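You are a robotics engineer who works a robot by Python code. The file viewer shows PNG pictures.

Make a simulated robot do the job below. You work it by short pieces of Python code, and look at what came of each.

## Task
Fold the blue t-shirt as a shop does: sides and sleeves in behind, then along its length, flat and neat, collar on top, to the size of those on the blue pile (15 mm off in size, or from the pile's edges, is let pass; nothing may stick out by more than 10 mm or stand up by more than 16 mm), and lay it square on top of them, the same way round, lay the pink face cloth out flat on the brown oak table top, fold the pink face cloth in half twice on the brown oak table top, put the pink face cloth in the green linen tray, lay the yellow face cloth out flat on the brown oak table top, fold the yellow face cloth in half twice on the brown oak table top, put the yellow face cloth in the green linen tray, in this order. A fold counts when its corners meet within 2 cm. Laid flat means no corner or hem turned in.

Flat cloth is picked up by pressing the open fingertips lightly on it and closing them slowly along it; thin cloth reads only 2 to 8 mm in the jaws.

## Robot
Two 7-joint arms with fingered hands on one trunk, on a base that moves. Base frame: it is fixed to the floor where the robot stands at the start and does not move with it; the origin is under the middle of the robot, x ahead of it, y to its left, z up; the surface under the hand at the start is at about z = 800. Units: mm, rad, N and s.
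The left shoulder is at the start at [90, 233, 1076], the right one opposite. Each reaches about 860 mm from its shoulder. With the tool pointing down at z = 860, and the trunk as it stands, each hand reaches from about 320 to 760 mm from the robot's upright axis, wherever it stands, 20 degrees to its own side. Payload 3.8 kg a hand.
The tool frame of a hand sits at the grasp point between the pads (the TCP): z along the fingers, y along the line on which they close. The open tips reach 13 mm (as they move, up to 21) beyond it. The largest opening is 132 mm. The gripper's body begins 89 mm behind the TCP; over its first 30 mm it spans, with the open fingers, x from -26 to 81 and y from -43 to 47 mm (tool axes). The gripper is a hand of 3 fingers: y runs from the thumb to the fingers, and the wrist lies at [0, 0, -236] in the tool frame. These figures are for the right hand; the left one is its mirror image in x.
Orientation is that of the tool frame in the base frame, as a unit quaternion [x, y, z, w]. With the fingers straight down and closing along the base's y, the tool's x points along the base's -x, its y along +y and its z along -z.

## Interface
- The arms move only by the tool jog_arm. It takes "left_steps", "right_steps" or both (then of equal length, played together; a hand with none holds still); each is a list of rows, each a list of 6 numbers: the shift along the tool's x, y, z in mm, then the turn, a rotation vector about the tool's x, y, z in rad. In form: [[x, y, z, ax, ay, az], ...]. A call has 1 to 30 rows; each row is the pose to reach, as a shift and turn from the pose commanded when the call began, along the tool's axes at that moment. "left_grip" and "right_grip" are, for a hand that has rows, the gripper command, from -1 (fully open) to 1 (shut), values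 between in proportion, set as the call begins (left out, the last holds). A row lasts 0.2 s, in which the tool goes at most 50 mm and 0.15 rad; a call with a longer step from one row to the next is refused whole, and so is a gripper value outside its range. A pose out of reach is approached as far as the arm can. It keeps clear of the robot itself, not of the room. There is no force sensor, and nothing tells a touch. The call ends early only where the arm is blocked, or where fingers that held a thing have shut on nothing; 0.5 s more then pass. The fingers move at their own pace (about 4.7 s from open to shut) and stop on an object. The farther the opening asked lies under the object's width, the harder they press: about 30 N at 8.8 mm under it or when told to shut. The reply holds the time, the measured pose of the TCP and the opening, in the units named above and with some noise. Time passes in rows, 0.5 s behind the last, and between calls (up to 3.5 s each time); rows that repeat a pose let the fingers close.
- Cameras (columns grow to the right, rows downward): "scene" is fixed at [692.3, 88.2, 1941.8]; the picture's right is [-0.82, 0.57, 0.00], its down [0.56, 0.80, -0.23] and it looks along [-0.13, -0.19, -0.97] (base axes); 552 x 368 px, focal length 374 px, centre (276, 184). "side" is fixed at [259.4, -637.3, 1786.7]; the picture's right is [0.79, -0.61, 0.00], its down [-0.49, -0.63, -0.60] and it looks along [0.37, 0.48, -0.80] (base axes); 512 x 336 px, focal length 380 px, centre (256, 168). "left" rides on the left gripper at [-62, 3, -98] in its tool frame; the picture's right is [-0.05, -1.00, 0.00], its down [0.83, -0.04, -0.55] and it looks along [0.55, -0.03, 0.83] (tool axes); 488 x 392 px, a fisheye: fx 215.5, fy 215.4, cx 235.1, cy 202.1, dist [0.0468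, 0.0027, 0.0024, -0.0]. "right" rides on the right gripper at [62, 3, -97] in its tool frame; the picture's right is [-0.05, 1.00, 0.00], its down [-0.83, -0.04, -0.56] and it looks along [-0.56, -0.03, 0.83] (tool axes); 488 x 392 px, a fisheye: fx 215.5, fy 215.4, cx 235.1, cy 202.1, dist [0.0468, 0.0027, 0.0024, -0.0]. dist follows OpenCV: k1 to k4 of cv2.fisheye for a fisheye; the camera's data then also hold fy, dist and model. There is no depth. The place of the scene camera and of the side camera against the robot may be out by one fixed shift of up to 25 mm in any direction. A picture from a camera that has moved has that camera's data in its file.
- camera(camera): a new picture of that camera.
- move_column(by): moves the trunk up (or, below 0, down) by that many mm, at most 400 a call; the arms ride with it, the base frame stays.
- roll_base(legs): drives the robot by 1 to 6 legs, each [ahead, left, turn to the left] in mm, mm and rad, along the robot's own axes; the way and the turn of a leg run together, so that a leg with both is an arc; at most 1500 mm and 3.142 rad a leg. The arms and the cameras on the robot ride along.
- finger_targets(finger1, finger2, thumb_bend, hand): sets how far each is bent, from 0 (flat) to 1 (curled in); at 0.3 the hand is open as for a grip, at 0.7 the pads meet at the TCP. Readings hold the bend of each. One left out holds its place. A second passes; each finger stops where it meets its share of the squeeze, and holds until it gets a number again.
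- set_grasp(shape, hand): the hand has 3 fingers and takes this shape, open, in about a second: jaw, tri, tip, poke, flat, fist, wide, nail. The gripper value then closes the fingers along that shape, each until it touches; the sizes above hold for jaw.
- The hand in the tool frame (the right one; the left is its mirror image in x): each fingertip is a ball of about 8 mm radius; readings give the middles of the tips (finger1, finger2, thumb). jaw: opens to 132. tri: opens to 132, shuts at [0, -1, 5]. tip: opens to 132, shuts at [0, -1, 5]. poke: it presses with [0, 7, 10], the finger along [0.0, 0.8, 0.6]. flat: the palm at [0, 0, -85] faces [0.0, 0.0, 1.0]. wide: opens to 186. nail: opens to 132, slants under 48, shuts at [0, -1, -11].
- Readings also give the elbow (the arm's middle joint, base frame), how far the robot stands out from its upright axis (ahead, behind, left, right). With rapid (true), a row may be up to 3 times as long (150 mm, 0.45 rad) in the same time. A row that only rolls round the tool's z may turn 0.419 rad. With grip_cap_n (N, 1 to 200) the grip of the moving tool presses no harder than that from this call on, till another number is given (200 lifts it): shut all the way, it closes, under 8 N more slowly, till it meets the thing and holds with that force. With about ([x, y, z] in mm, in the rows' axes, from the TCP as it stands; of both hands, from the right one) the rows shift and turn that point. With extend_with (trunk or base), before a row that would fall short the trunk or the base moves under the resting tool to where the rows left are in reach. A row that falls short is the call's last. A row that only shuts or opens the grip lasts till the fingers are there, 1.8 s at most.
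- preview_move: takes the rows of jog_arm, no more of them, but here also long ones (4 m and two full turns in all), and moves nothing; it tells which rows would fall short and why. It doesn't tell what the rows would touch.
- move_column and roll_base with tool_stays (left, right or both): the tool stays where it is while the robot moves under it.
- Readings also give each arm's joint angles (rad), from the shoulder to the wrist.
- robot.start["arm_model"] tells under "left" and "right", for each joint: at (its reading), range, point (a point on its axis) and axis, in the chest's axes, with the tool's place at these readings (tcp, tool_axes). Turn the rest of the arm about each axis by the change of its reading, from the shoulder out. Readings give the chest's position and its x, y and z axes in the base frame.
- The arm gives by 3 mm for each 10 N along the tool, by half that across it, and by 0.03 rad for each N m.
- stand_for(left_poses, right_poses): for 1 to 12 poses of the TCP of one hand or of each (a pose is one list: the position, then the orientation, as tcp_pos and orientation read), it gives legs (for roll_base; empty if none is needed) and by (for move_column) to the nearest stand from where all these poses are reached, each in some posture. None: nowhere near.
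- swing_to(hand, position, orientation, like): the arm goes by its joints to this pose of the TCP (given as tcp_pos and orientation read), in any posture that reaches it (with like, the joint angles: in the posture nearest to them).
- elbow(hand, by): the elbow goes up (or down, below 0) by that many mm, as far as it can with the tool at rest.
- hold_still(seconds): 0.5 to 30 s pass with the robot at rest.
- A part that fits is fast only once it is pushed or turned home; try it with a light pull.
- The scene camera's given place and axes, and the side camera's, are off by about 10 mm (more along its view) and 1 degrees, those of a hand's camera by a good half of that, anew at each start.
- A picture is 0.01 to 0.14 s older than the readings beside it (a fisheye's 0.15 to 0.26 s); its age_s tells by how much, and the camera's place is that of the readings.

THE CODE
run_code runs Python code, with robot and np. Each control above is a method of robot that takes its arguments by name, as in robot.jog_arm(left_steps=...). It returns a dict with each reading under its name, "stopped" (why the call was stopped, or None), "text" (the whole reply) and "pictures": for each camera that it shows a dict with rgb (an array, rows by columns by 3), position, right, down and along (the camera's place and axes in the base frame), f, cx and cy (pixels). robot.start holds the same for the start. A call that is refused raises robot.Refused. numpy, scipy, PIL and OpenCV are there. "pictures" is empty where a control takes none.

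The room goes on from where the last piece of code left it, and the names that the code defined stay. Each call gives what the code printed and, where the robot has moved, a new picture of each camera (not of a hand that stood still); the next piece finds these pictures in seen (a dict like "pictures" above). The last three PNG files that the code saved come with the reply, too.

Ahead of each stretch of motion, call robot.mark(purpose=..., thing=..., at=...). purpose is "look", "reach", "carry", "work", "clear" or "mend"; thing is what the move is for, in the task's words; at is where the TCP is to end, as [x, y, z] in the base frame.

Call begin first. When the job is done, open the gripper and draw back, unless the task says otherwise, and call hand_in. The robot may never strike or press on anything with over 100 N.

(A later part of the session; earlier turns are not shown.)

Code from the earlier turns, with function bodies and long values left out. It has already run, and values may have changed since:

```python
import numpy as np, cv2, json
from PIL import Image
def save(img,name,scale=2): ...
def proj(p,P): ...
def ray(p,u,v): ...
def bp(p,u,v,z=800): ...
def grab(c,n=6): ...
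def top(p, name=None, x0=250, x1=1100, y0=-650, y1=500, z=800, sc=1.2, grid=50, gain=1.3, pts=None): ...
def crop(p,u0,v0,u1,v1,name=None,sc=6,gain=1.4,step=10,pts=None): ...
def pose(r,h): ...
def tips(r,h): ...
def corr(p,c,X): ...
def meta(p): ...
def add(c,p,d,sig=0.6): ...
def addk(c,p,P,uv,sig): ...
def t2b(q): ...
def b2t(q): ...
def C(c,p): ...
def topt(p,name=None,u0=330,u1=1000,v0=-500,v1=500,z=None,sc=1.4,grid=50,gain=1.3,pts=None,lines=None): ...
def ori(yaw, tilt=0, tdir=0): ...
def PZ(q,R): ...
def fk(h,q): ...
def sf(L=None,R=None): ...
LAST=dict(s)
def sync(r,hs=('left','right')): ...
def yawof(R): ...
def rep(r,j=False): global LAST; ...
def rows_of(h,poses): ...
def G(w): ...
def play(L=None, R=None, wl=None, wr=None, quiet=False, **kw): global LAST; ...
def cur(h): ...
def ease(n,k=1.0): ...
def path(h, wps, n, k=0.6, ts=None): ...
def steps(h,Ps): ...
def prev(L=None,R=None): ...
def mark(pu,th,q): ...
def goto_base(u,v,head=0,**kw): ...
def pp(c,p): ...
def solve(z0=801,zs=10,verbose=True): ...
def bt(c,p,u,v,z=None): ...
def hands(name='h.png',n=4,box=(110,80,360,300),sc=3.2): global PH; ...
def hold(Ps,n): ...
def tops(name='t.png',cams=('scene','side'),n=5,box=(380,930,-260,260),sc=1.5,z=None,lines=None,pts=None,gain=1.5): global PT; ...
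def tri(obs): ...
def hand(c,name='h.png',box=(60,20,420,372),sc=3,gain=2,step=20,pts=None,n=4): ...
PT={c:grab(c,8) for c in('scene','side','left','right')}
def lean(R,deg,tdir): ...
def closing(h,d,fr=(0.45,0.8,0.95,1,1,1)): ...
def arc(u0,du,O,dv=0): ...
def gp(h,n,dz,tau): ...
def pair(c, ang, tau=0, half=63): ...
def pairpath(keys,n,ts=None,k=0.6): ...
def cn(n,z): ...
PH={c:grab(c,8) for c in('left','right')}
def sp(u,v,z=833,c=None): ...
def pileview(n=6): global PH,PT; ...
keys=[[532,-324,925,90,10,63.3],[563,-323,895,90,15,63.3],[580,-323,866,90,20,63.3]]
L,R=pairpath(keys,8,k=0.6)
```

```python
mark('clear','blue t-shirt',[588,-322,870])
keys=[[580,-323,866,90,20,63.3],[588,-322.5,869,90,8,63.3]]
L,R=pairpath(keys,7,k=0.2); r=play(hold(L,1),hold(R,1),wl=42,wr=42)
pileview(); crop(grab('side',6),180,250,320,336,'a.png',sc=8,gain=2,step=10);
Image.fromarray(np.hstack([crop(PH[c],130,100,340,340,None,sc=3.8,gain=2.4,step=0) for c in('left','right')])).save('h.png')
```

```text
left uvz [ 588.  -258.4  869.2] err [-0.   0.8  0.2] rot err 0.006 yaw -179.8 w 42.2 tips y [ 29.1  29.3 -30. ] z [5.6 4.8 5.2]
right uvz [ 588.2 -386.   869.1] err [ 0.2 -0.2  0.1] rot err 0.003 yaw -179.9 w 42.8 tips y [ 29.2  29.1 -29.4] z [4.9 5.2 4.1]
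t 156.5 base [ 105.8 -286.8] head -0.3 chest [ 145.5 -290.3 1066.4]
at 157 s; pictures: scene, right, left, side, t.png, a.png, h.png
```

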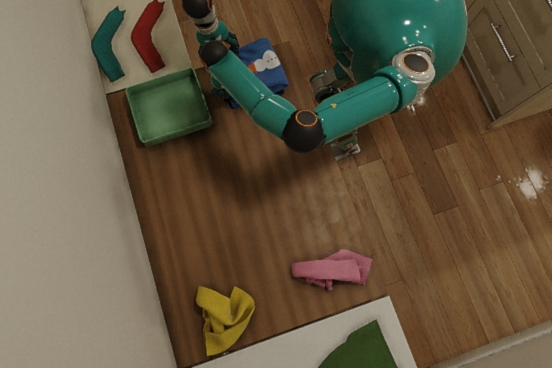

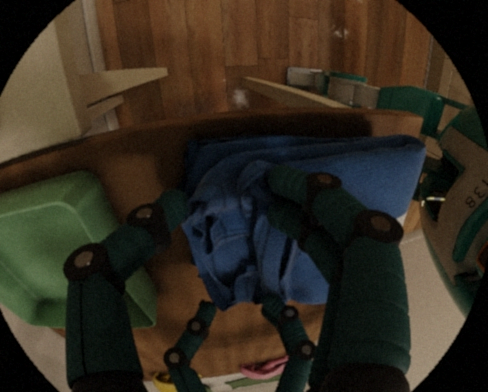

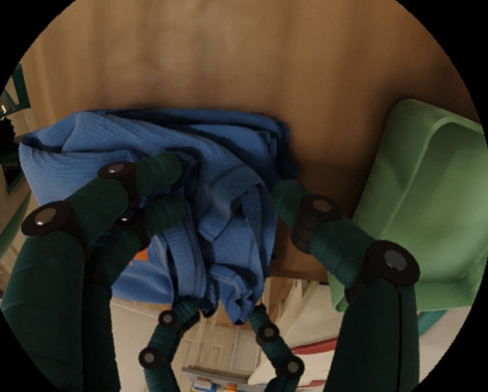

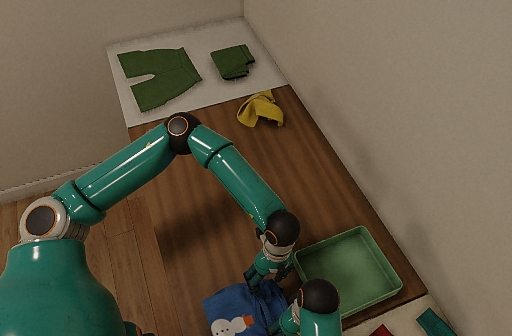

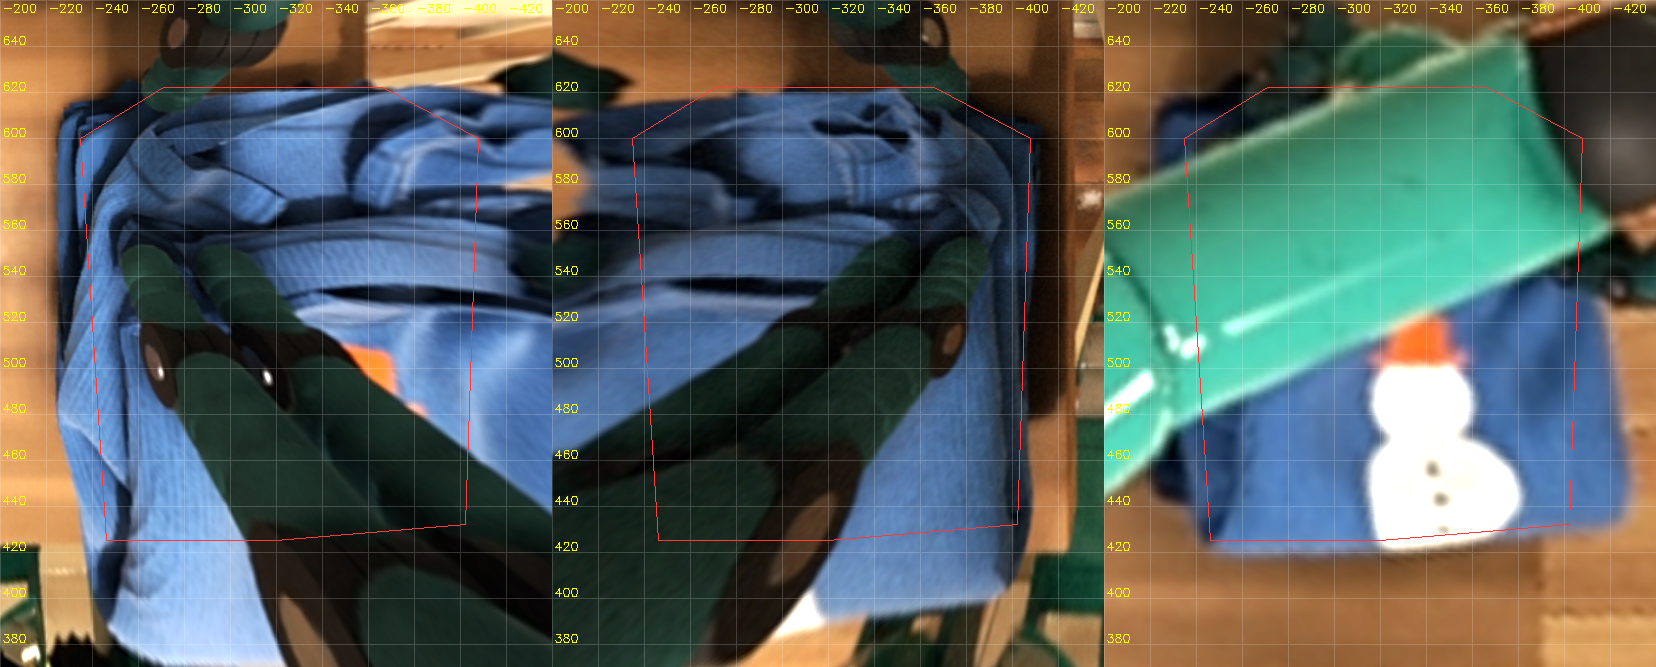

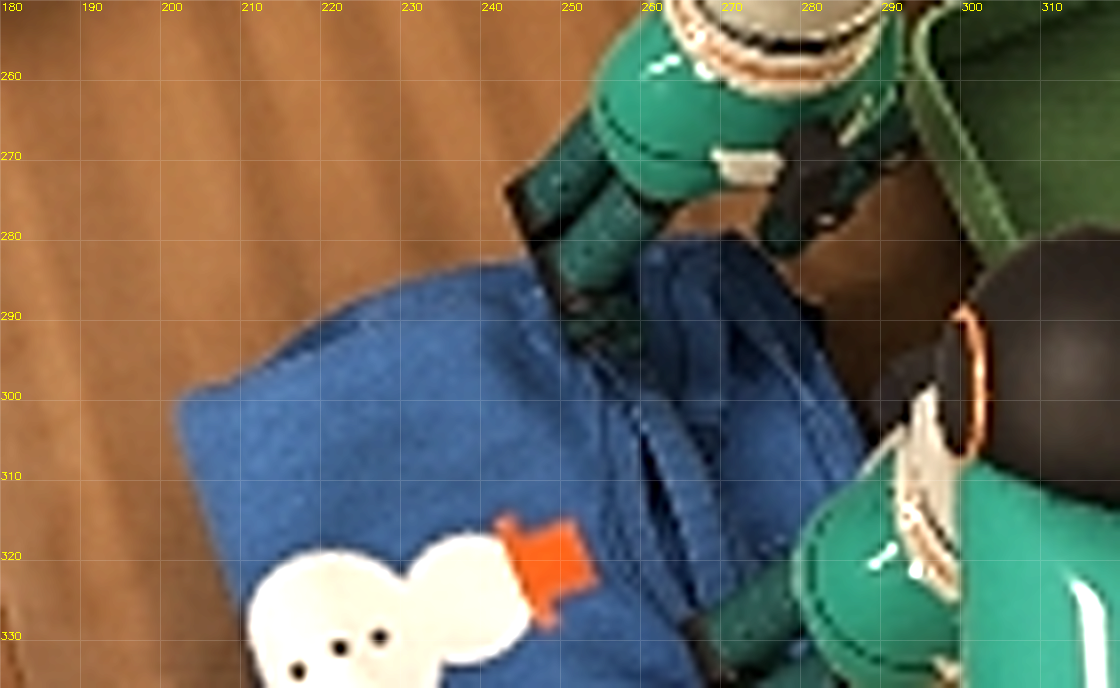

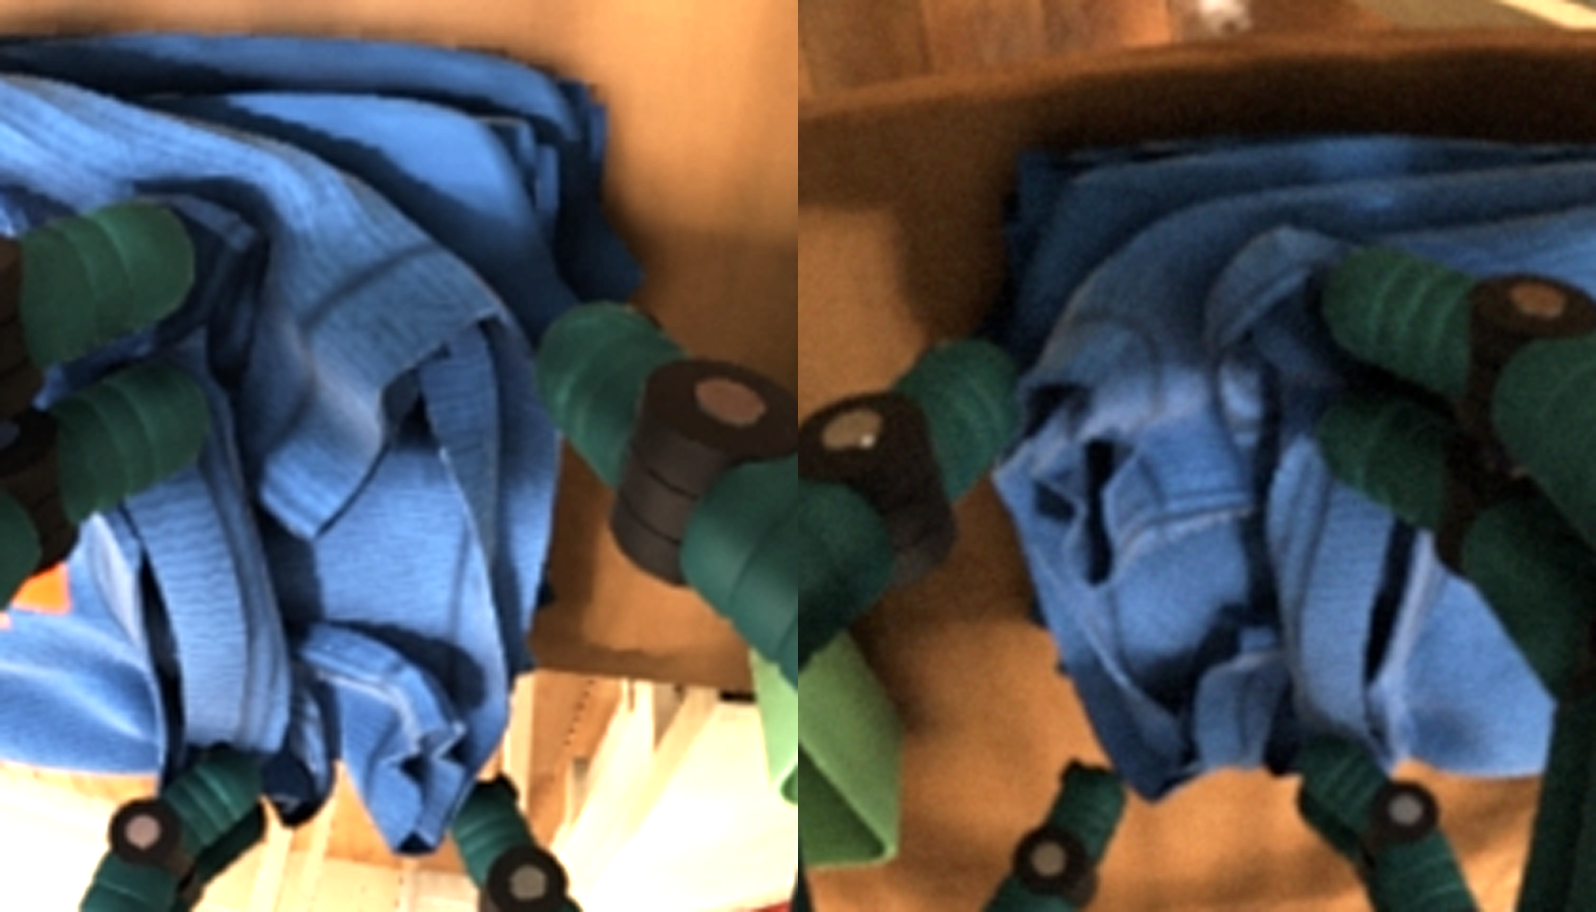

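```python
mark('work','blue t-shirt',[640,-322,868])
keys=[[588,-322.5,869,90,8,63.3],[583,-322.5,871,90,-4,63.3],[600,-322.5,870.5,90,-8,63.3],[622,-322.5,869,90,-8,63.3]]
L,R=pairpath(keys,10,ts=[0,1,2,3.2],k=0.3); r=play(L,R,wl=32,wr=32)
def pv2():
    pileview(); crop(grab('side',6),180,250,320,336,'a.png',sc=8,gain=2,step=10)
    Image.fromarray(np.hstack([crop(PH['left'],50,100,300,340,None,sc=3.3,gain=2.4,step=0),crop(PH['right'],170,100,420,340,None,sc=3.3,gain=2.6,step=0)])).save('h.png')
pv2()
```

```text
t: 158.0
left_tcp_pos: [494.5, -410.7, 871.0]
left_orientation: [-0.599, 0.799, -0.057, 0.012]
left_grip_width: 32.5
left_shape: tri
left_bend: [0.6, 0.61, 0.6]
left_fingertips: [[-12.0, 23.8, 5.1], [11.8, 23.9, 5.0], [-0.1, -25.2, 4.8]]
left_joint angles: [2.327, 0.878, -1.702, 1.866, -1.382, 1.201, 1.426]
left_elbow: [475.0, -105.1, 1186.7]
right_tcp_pos: [458.9, -531.8, 870.7]
right_orientation: [-0.604, 0.795, -0.027, 0.053]
right_grip_width: 25.3
right_shape: jaw
right_bend: [0.63, 0.64, 0.63]
right_fingertips: [[12.5, 20.4, 3.4], [-12.5, 18.8, 4.9], [0.4, -18.9, 3.0]]
right_joint angles: [1.847, 1.011, -1.122, 1.969, 1.524, -1.588, -1.778]
right_elbow: [268.9, -787.1, 1077.0]
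left joints allow a turn about the tool's z of: [4.363, -1.571]
right joints allow a turn about the tool's z of: [4.712, -1.222]
trunk travel left (down, up): [-368.0, 113.0]
robot x, y, heading: [23.2, -304.8, -0.282]
stands out: [550.0, 280.0, 380.0, 460.0]
chest position: [60.6, -319.4, 1067.3]
chest axes: [[0.853, -0.2447, -0.461], [0.2758, 0.9612, 0.0], [0.4431, -0.1272, 0.8874]]
stopped in row 5 (left hand): the held thing left the tool; the commanded pose is now the measured one
STOPPED stopped in row 5 (left hand): the held thing left the tool; the commanded pose is now the measured one
left uvz [ 588.1 -259.5  871. ] err [-33.9  -0.3   2. ] rot err 0.034 yaw 179.8 w 32.5 tips y [ 23.8  23.9 -25.2] z [5.1 5.  4.8]
right uvz [ 587.  -385.7  870.7] err [-35.    0.1   1.7] rot err 0.033 yaw -179.8 w 25.3 tips y [ 20.4  18.8 -18.9] z [3.4 4.9 3. ]
t 158.0 base [ 105.8 -286.8] head -0.3 chest [ 145.8 -290.6 1067.3]
at 158 s; pictures: scene, right, left, side, t.png, a.png, h.png
```

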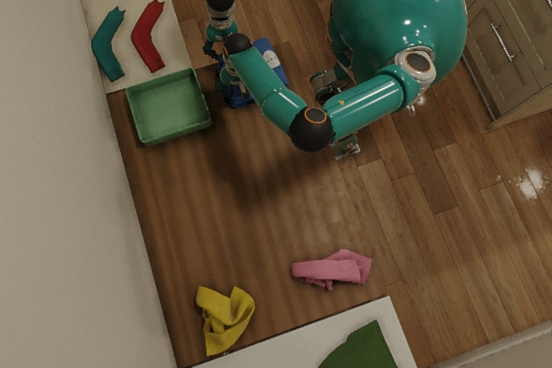

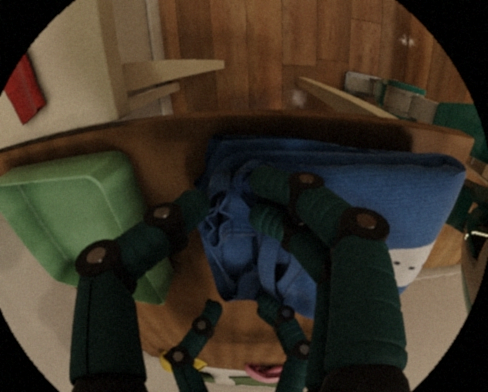

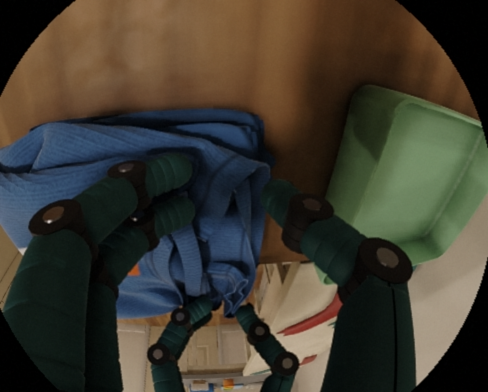

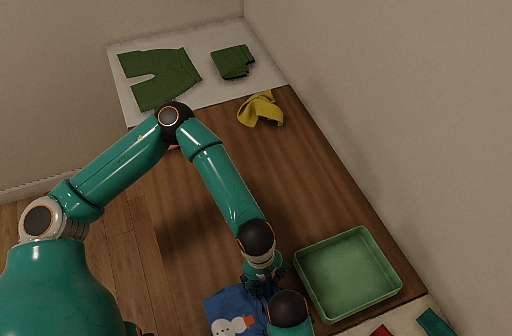

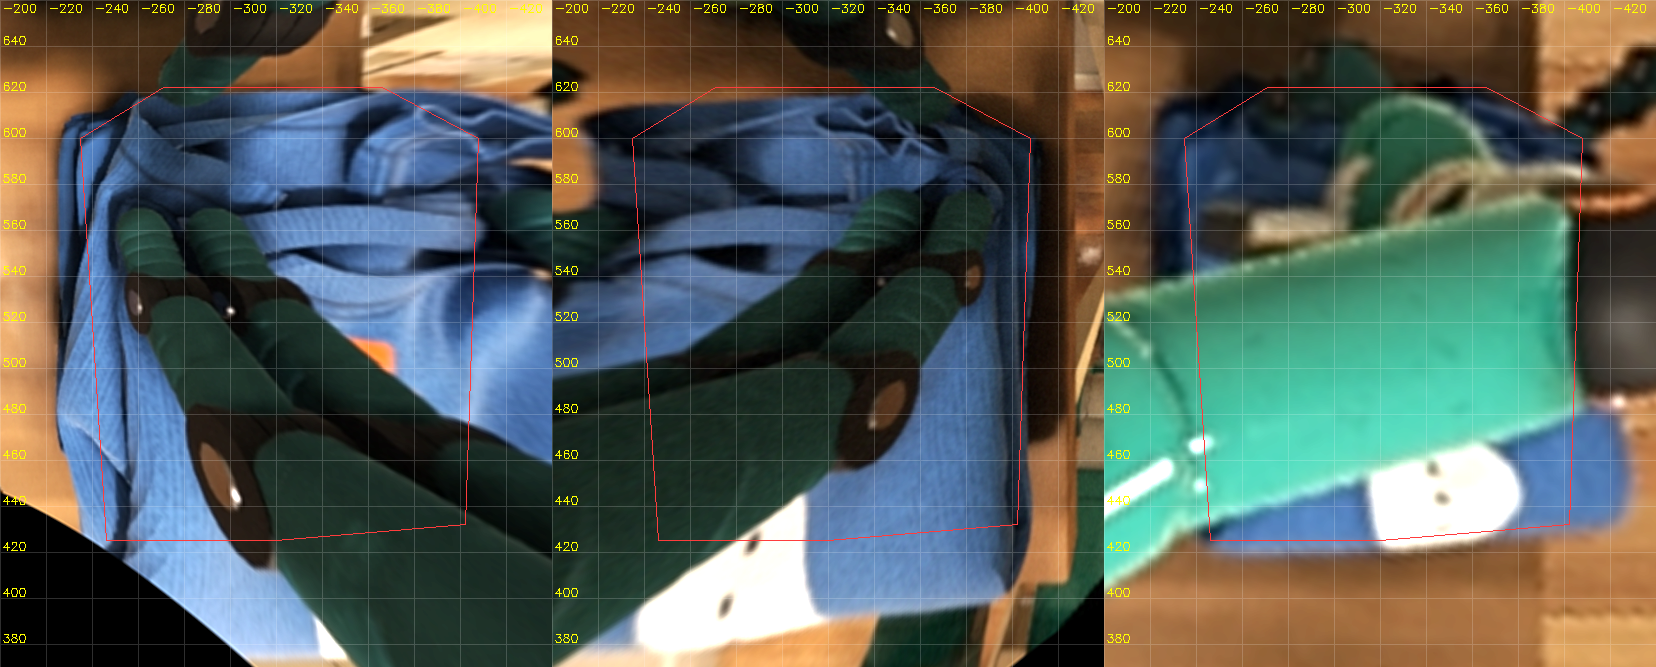

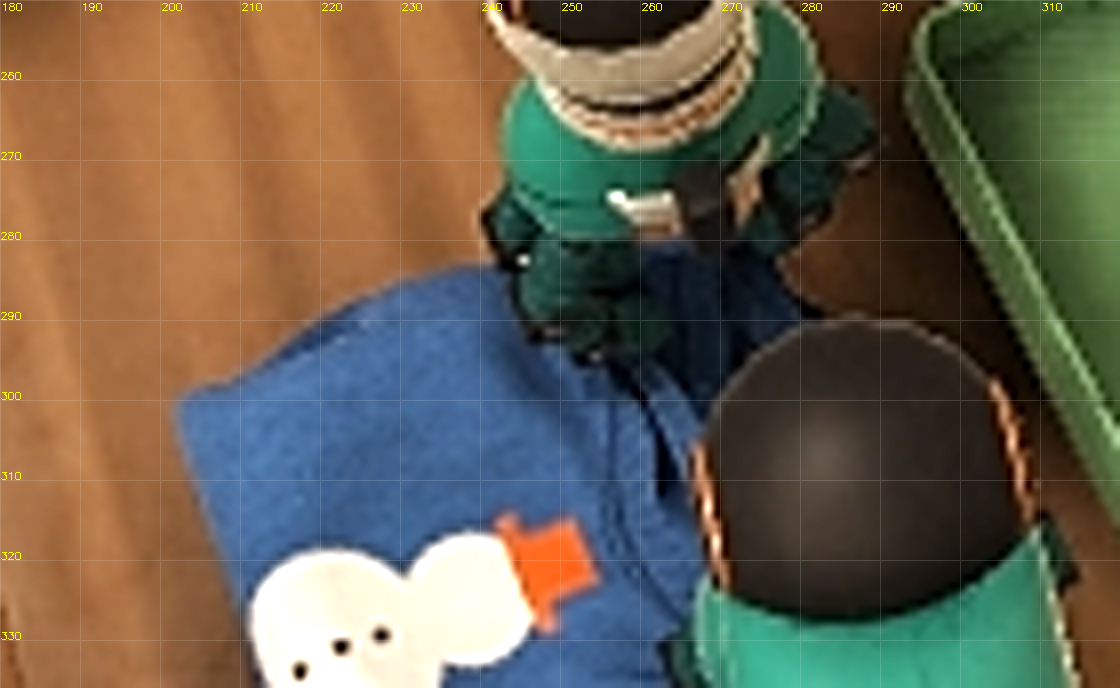

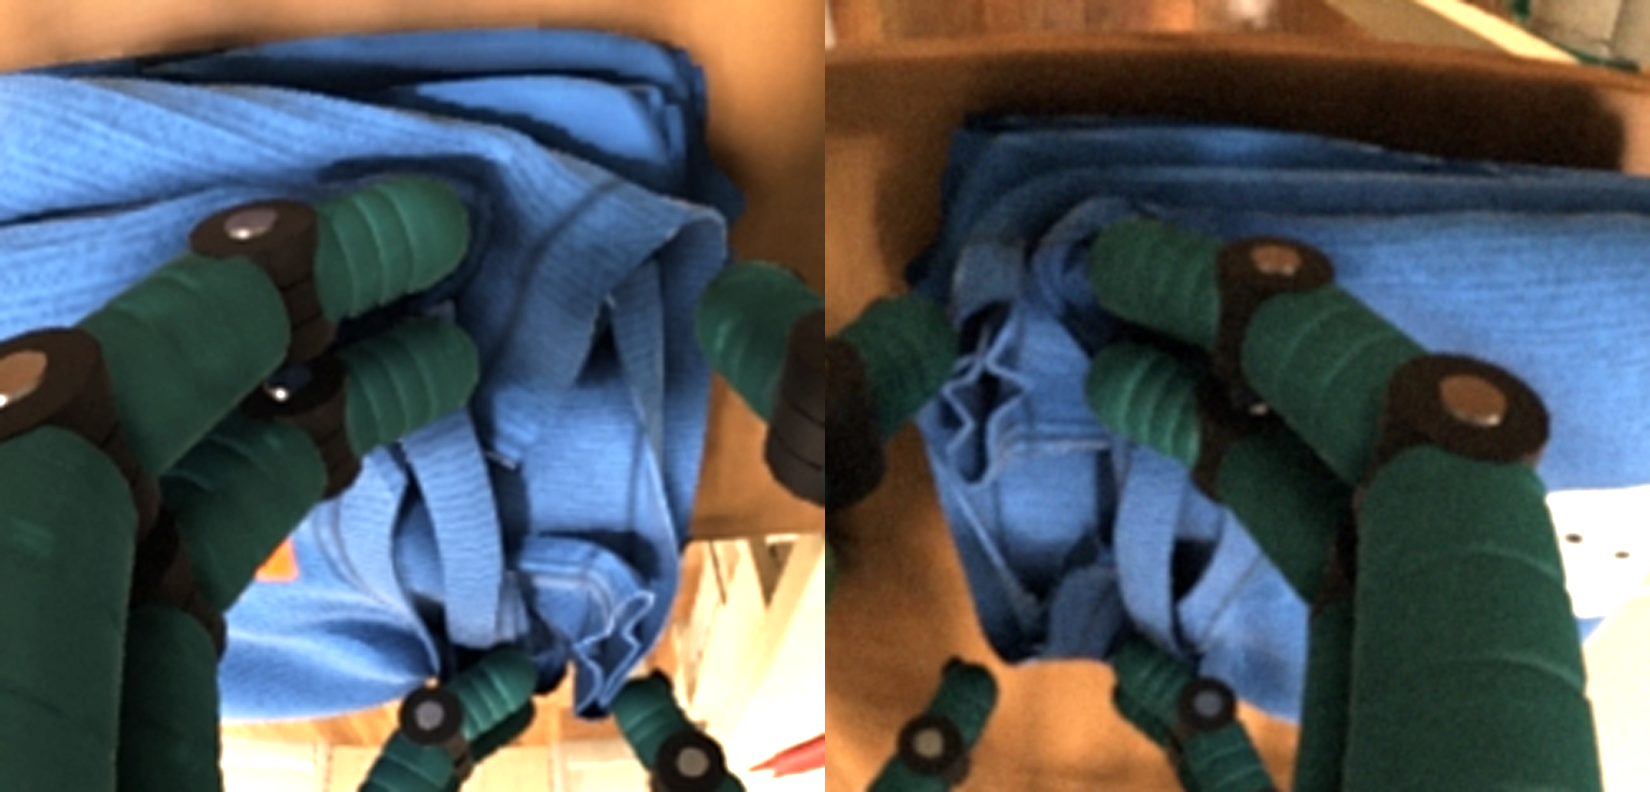

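```python
_play=play
def play(*a,**k):
    r=_play(*a,**k)
    if r.get('stopped'): sync(r)
    return r
sync(LAST)
keys=[[587.5,-322.6,870.8,90,-6,63.1],[605,-322.5,869.5,90,-8,64.5],[632,-322.5,868,90,-8,66]]
L,R=pairpath(keys,8,k=0.3); r=play(L,R)
pv2()
```

```text
left uvz [ 631.8 -256.3  868.4] err [-0.2  0.2  0.4] rot err 0.002 yaw 180.0 w 32.5 tips y [ 23.8  23.9 -25.2] z [5.1 5.  4.8]
right uvz [ 632.  -388.9  868.5] err [ 0.  -0.4  0.5] rot err 0.003 yaw -179.9 w 31.9 tips y [ 24.6  23.4 -24.8] z [4.7 4.  4.4]
t 159.9 base [ 105.8 -286.8] head -0.3 chest [ 145.9 -290.6 1067.3]
at 160 s; pictures: scene, right, left, side, t.png, a.png, h.png
```

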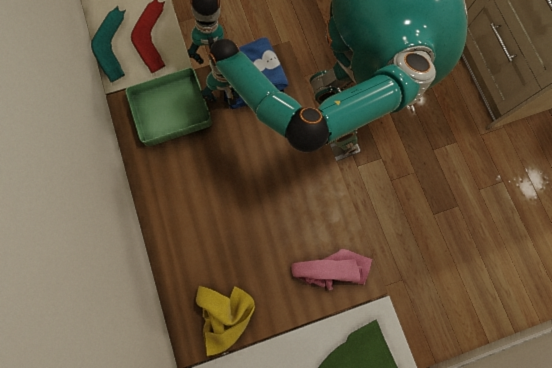

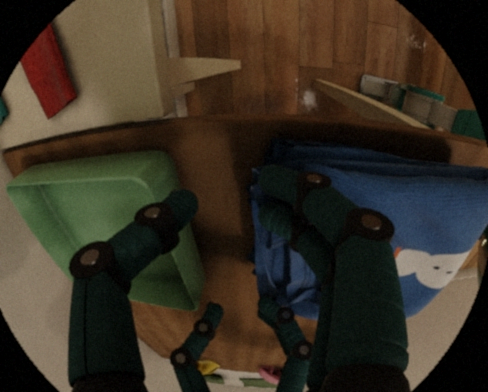

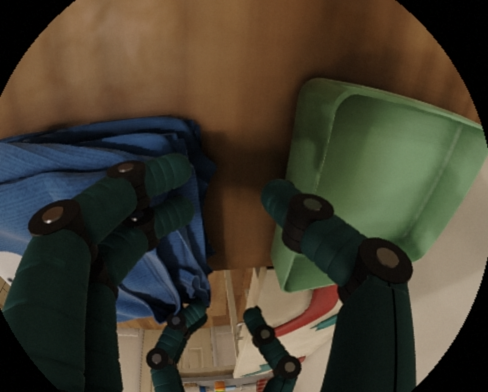

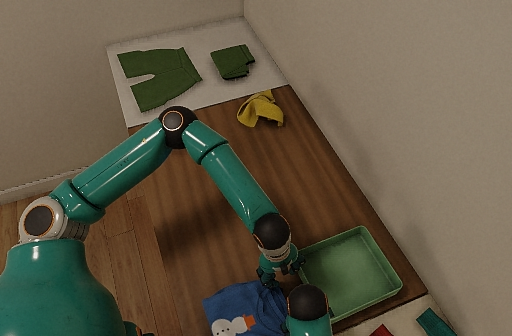

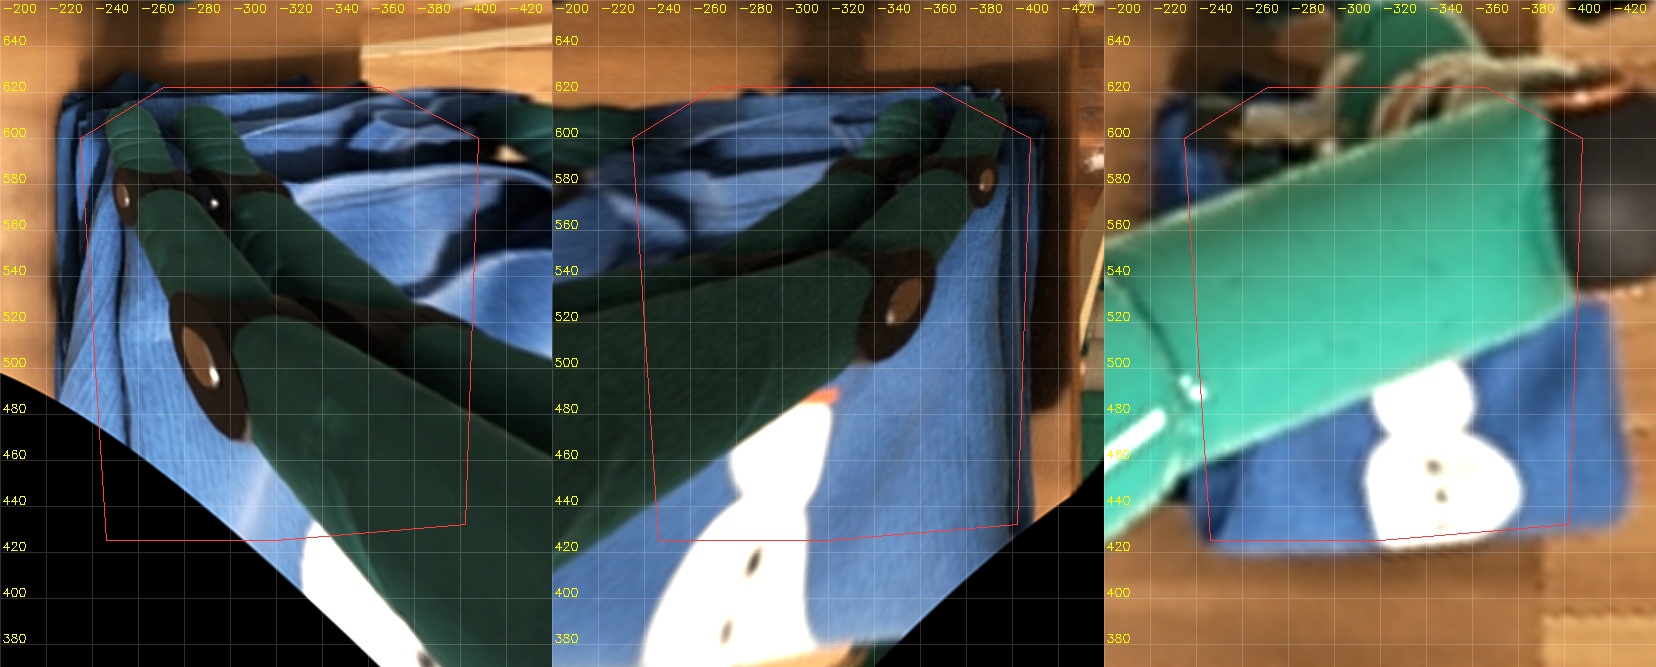

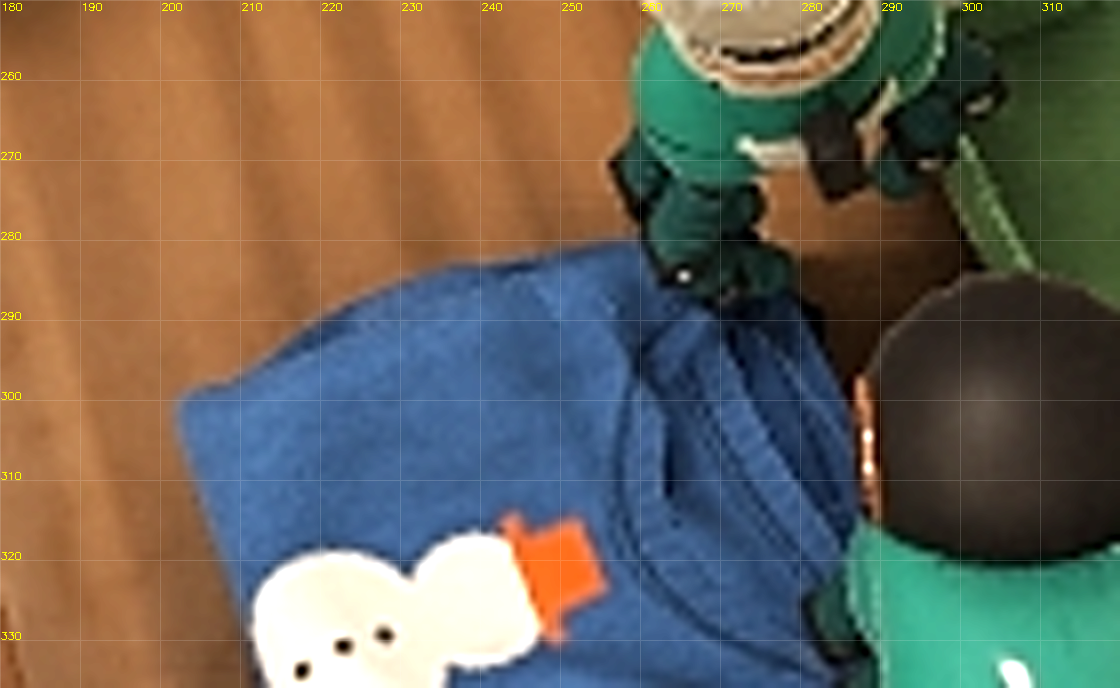

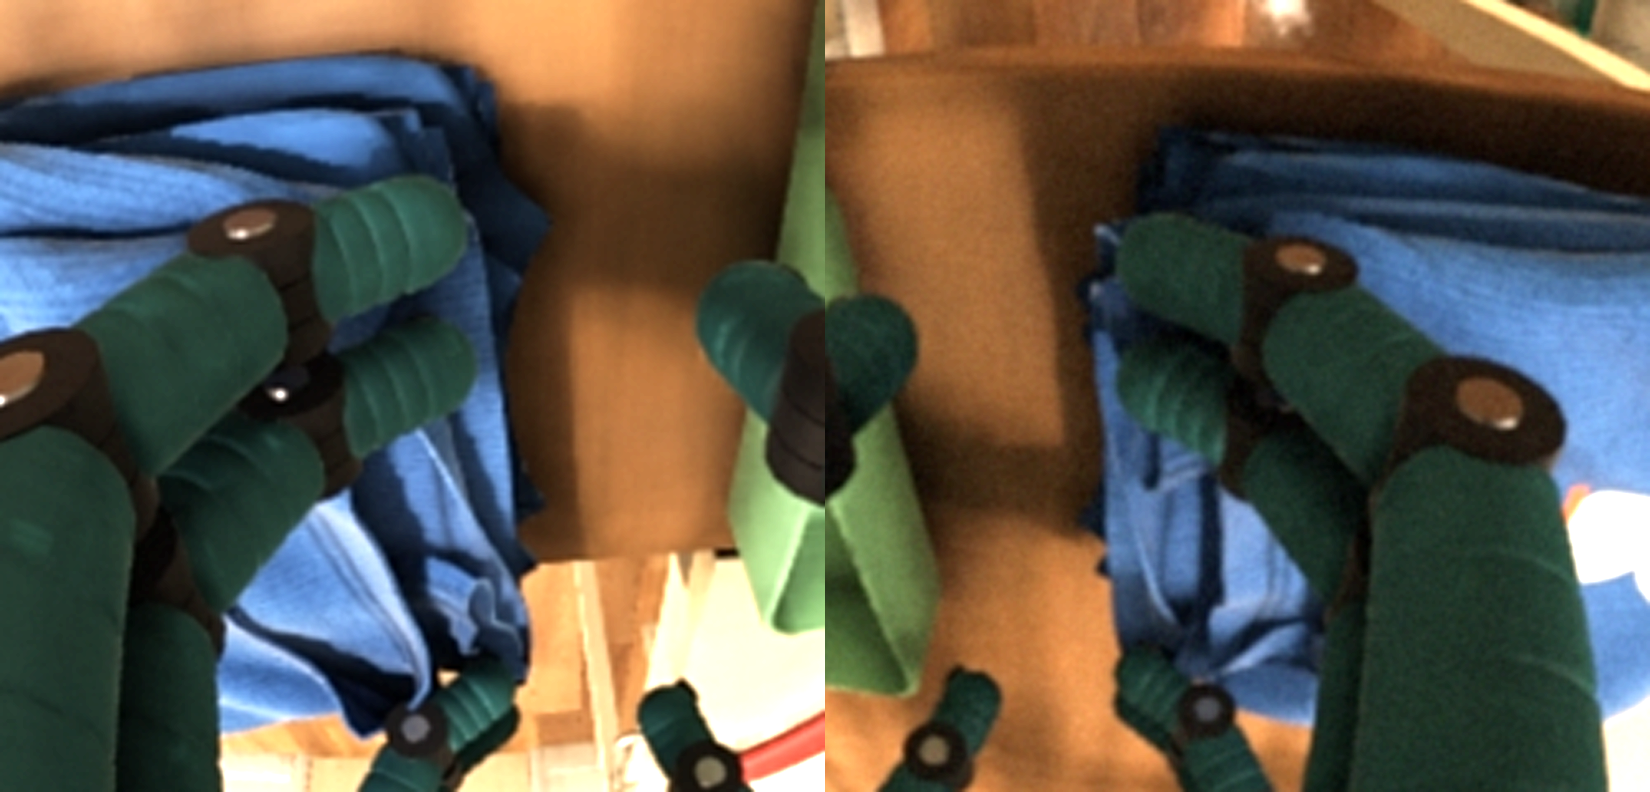

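```python
mark('clear','blue t-shirt',[645,-322,915])
keys=[[632,-322.5,868,90,-8,66],[645,-322.5,876,90,-5,68],[650,-322.5,925,90,8,85]]
L,R=pairpath(keys,8,k=0.5); r=play(L,R)
pileview(8); crop(grab('side',8),180,250,320,336,'a.png',sc=8,gain=2,step=10)
Image.fromarray(np.hstack([crop(PH['left'],10,60,260,300,None,sc=3.3,gain=2.4,step=0),crop(PH['right'],200,60,450,300,None,sc=3.3,gain=2.6,step=0)])).save('h.png')
```

```text
left uvz [ 649.8 -237.9  925.2] err [-0.2 -0.4  0.2] rot err 0.002 yaw 180.0 w 32.5 tips y [ 23.8  23.9 -25.2] z [5.1 5.  4.8]
right uvz [ 649.3 -407.1  925.3] err [-0.7  0.4  0.3] rot err 0.004 yaw 180.0 w 31.9 tips y [ 24.6  23.4 -24.8] z [4.7 4.  4.4]
t 162.1 base [ 105.8 -286.8] head -0.3 chest [ 145.8 -290.6 1067.3]
at 162 s; pictures: scene, right, left, side, t.png, a.png, h.png
```

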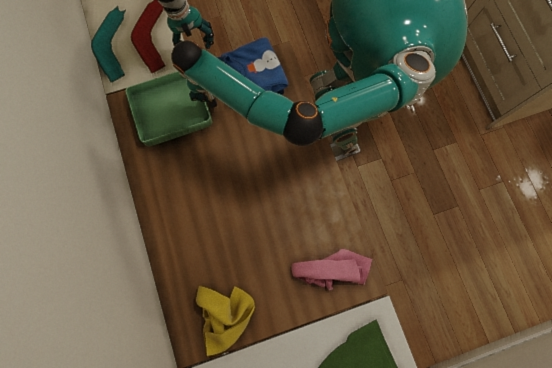

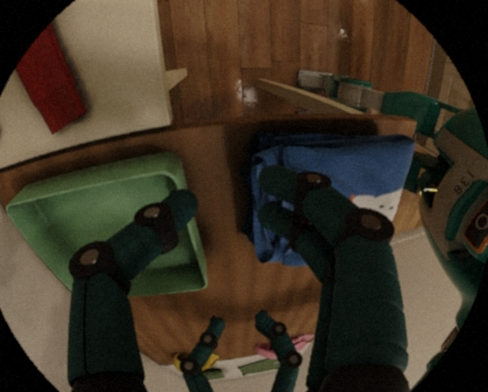

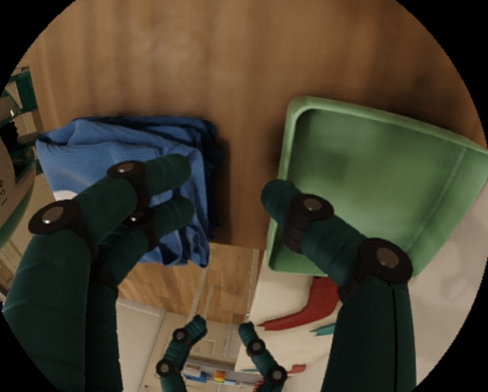

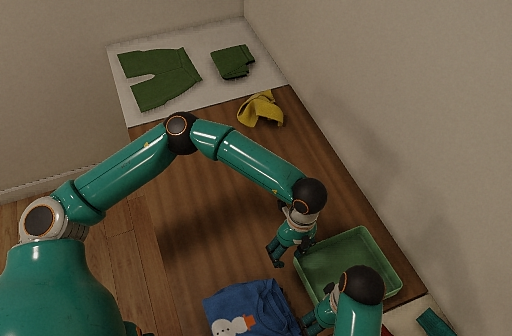

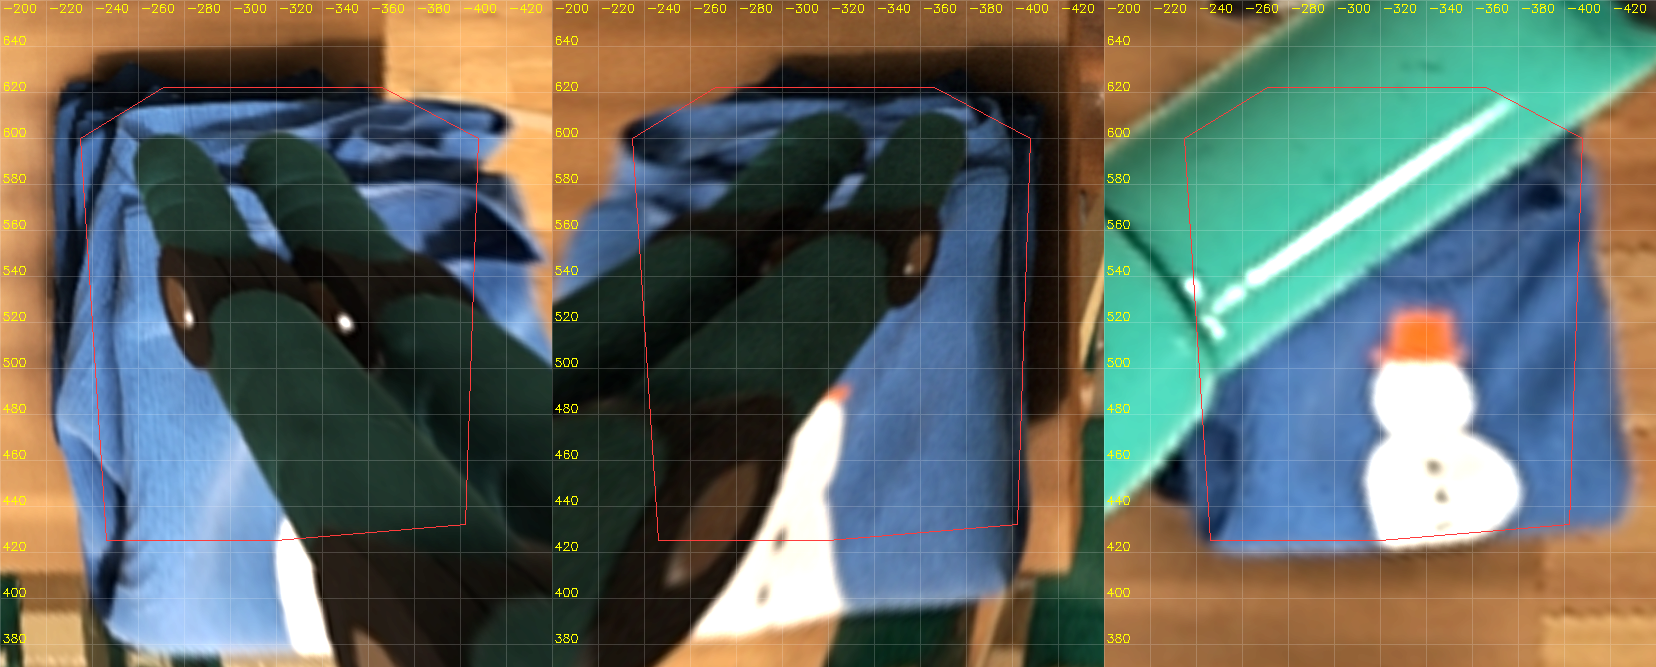

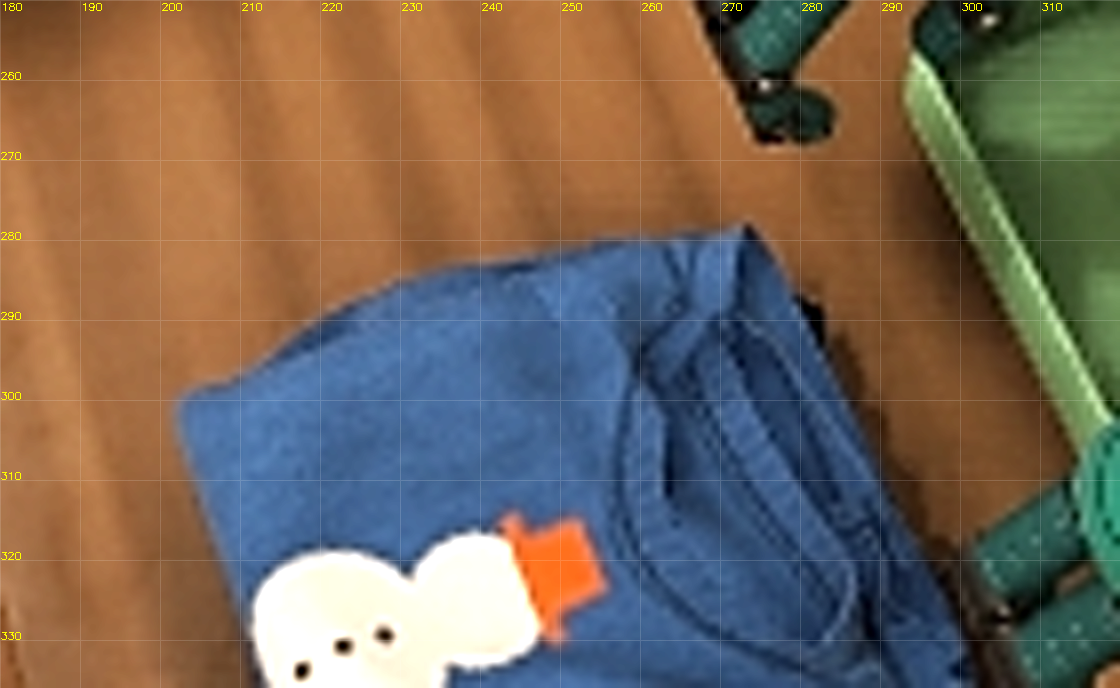

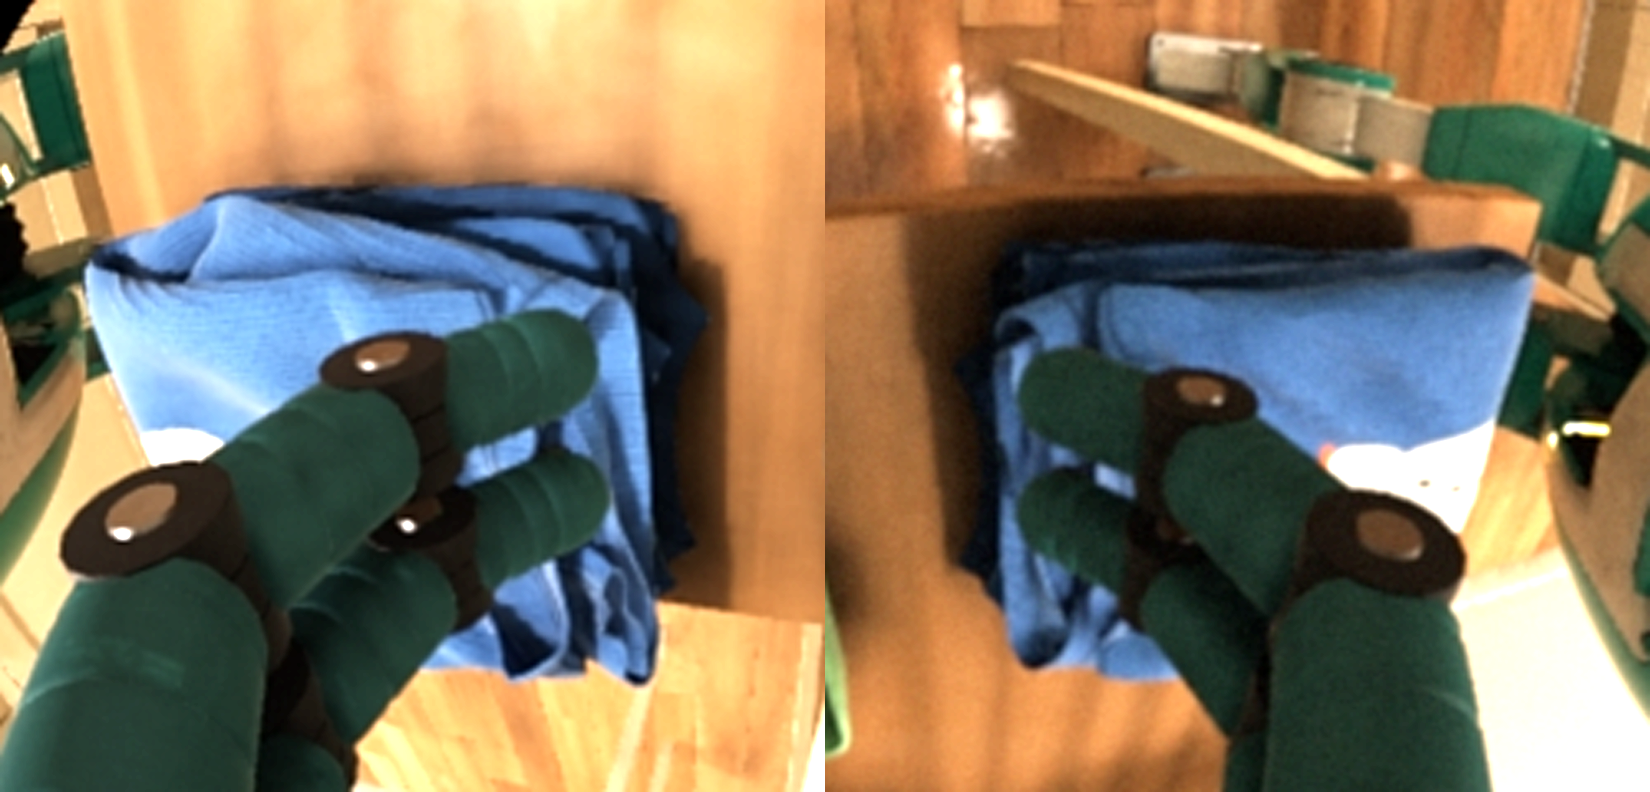

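```python
import inspect
pv2(); rep(LAST,True)
```

```text
left uvz [ 649.8 -237.9  925.2] err [-0.2 -0.4  0.2] rot err 0.002 yaw 180.0 w 32.5 tips y [ 23.8  23.9 -25.2] z [5.1 5.  4.8]
   q [2.29, 0.8, -1.6, 1.34, -1.08, 1.52, 0.98] elbow [ 495.1    6.9 1174.2]
right uvz [ 649.3 -407.1  925.3] err [-0.7  0.4  0.3] rot err 0.004 yaw 180.0 w 31.9 tips y [ 24.6  23.4 -24.8] z [4.7 4.  4.4]
   q [1.95, 0.89, -1.08, 1.42, 1.74, -1.81, -2.14] elbow [ 492.9 -642.6 1096. ]
t 162.1 base [ 105.8 -286.8] head -0.3 chest [ 145.8 -290.6 1067.3]
at 162 s; pictures: t.png, a.png, h.png
```

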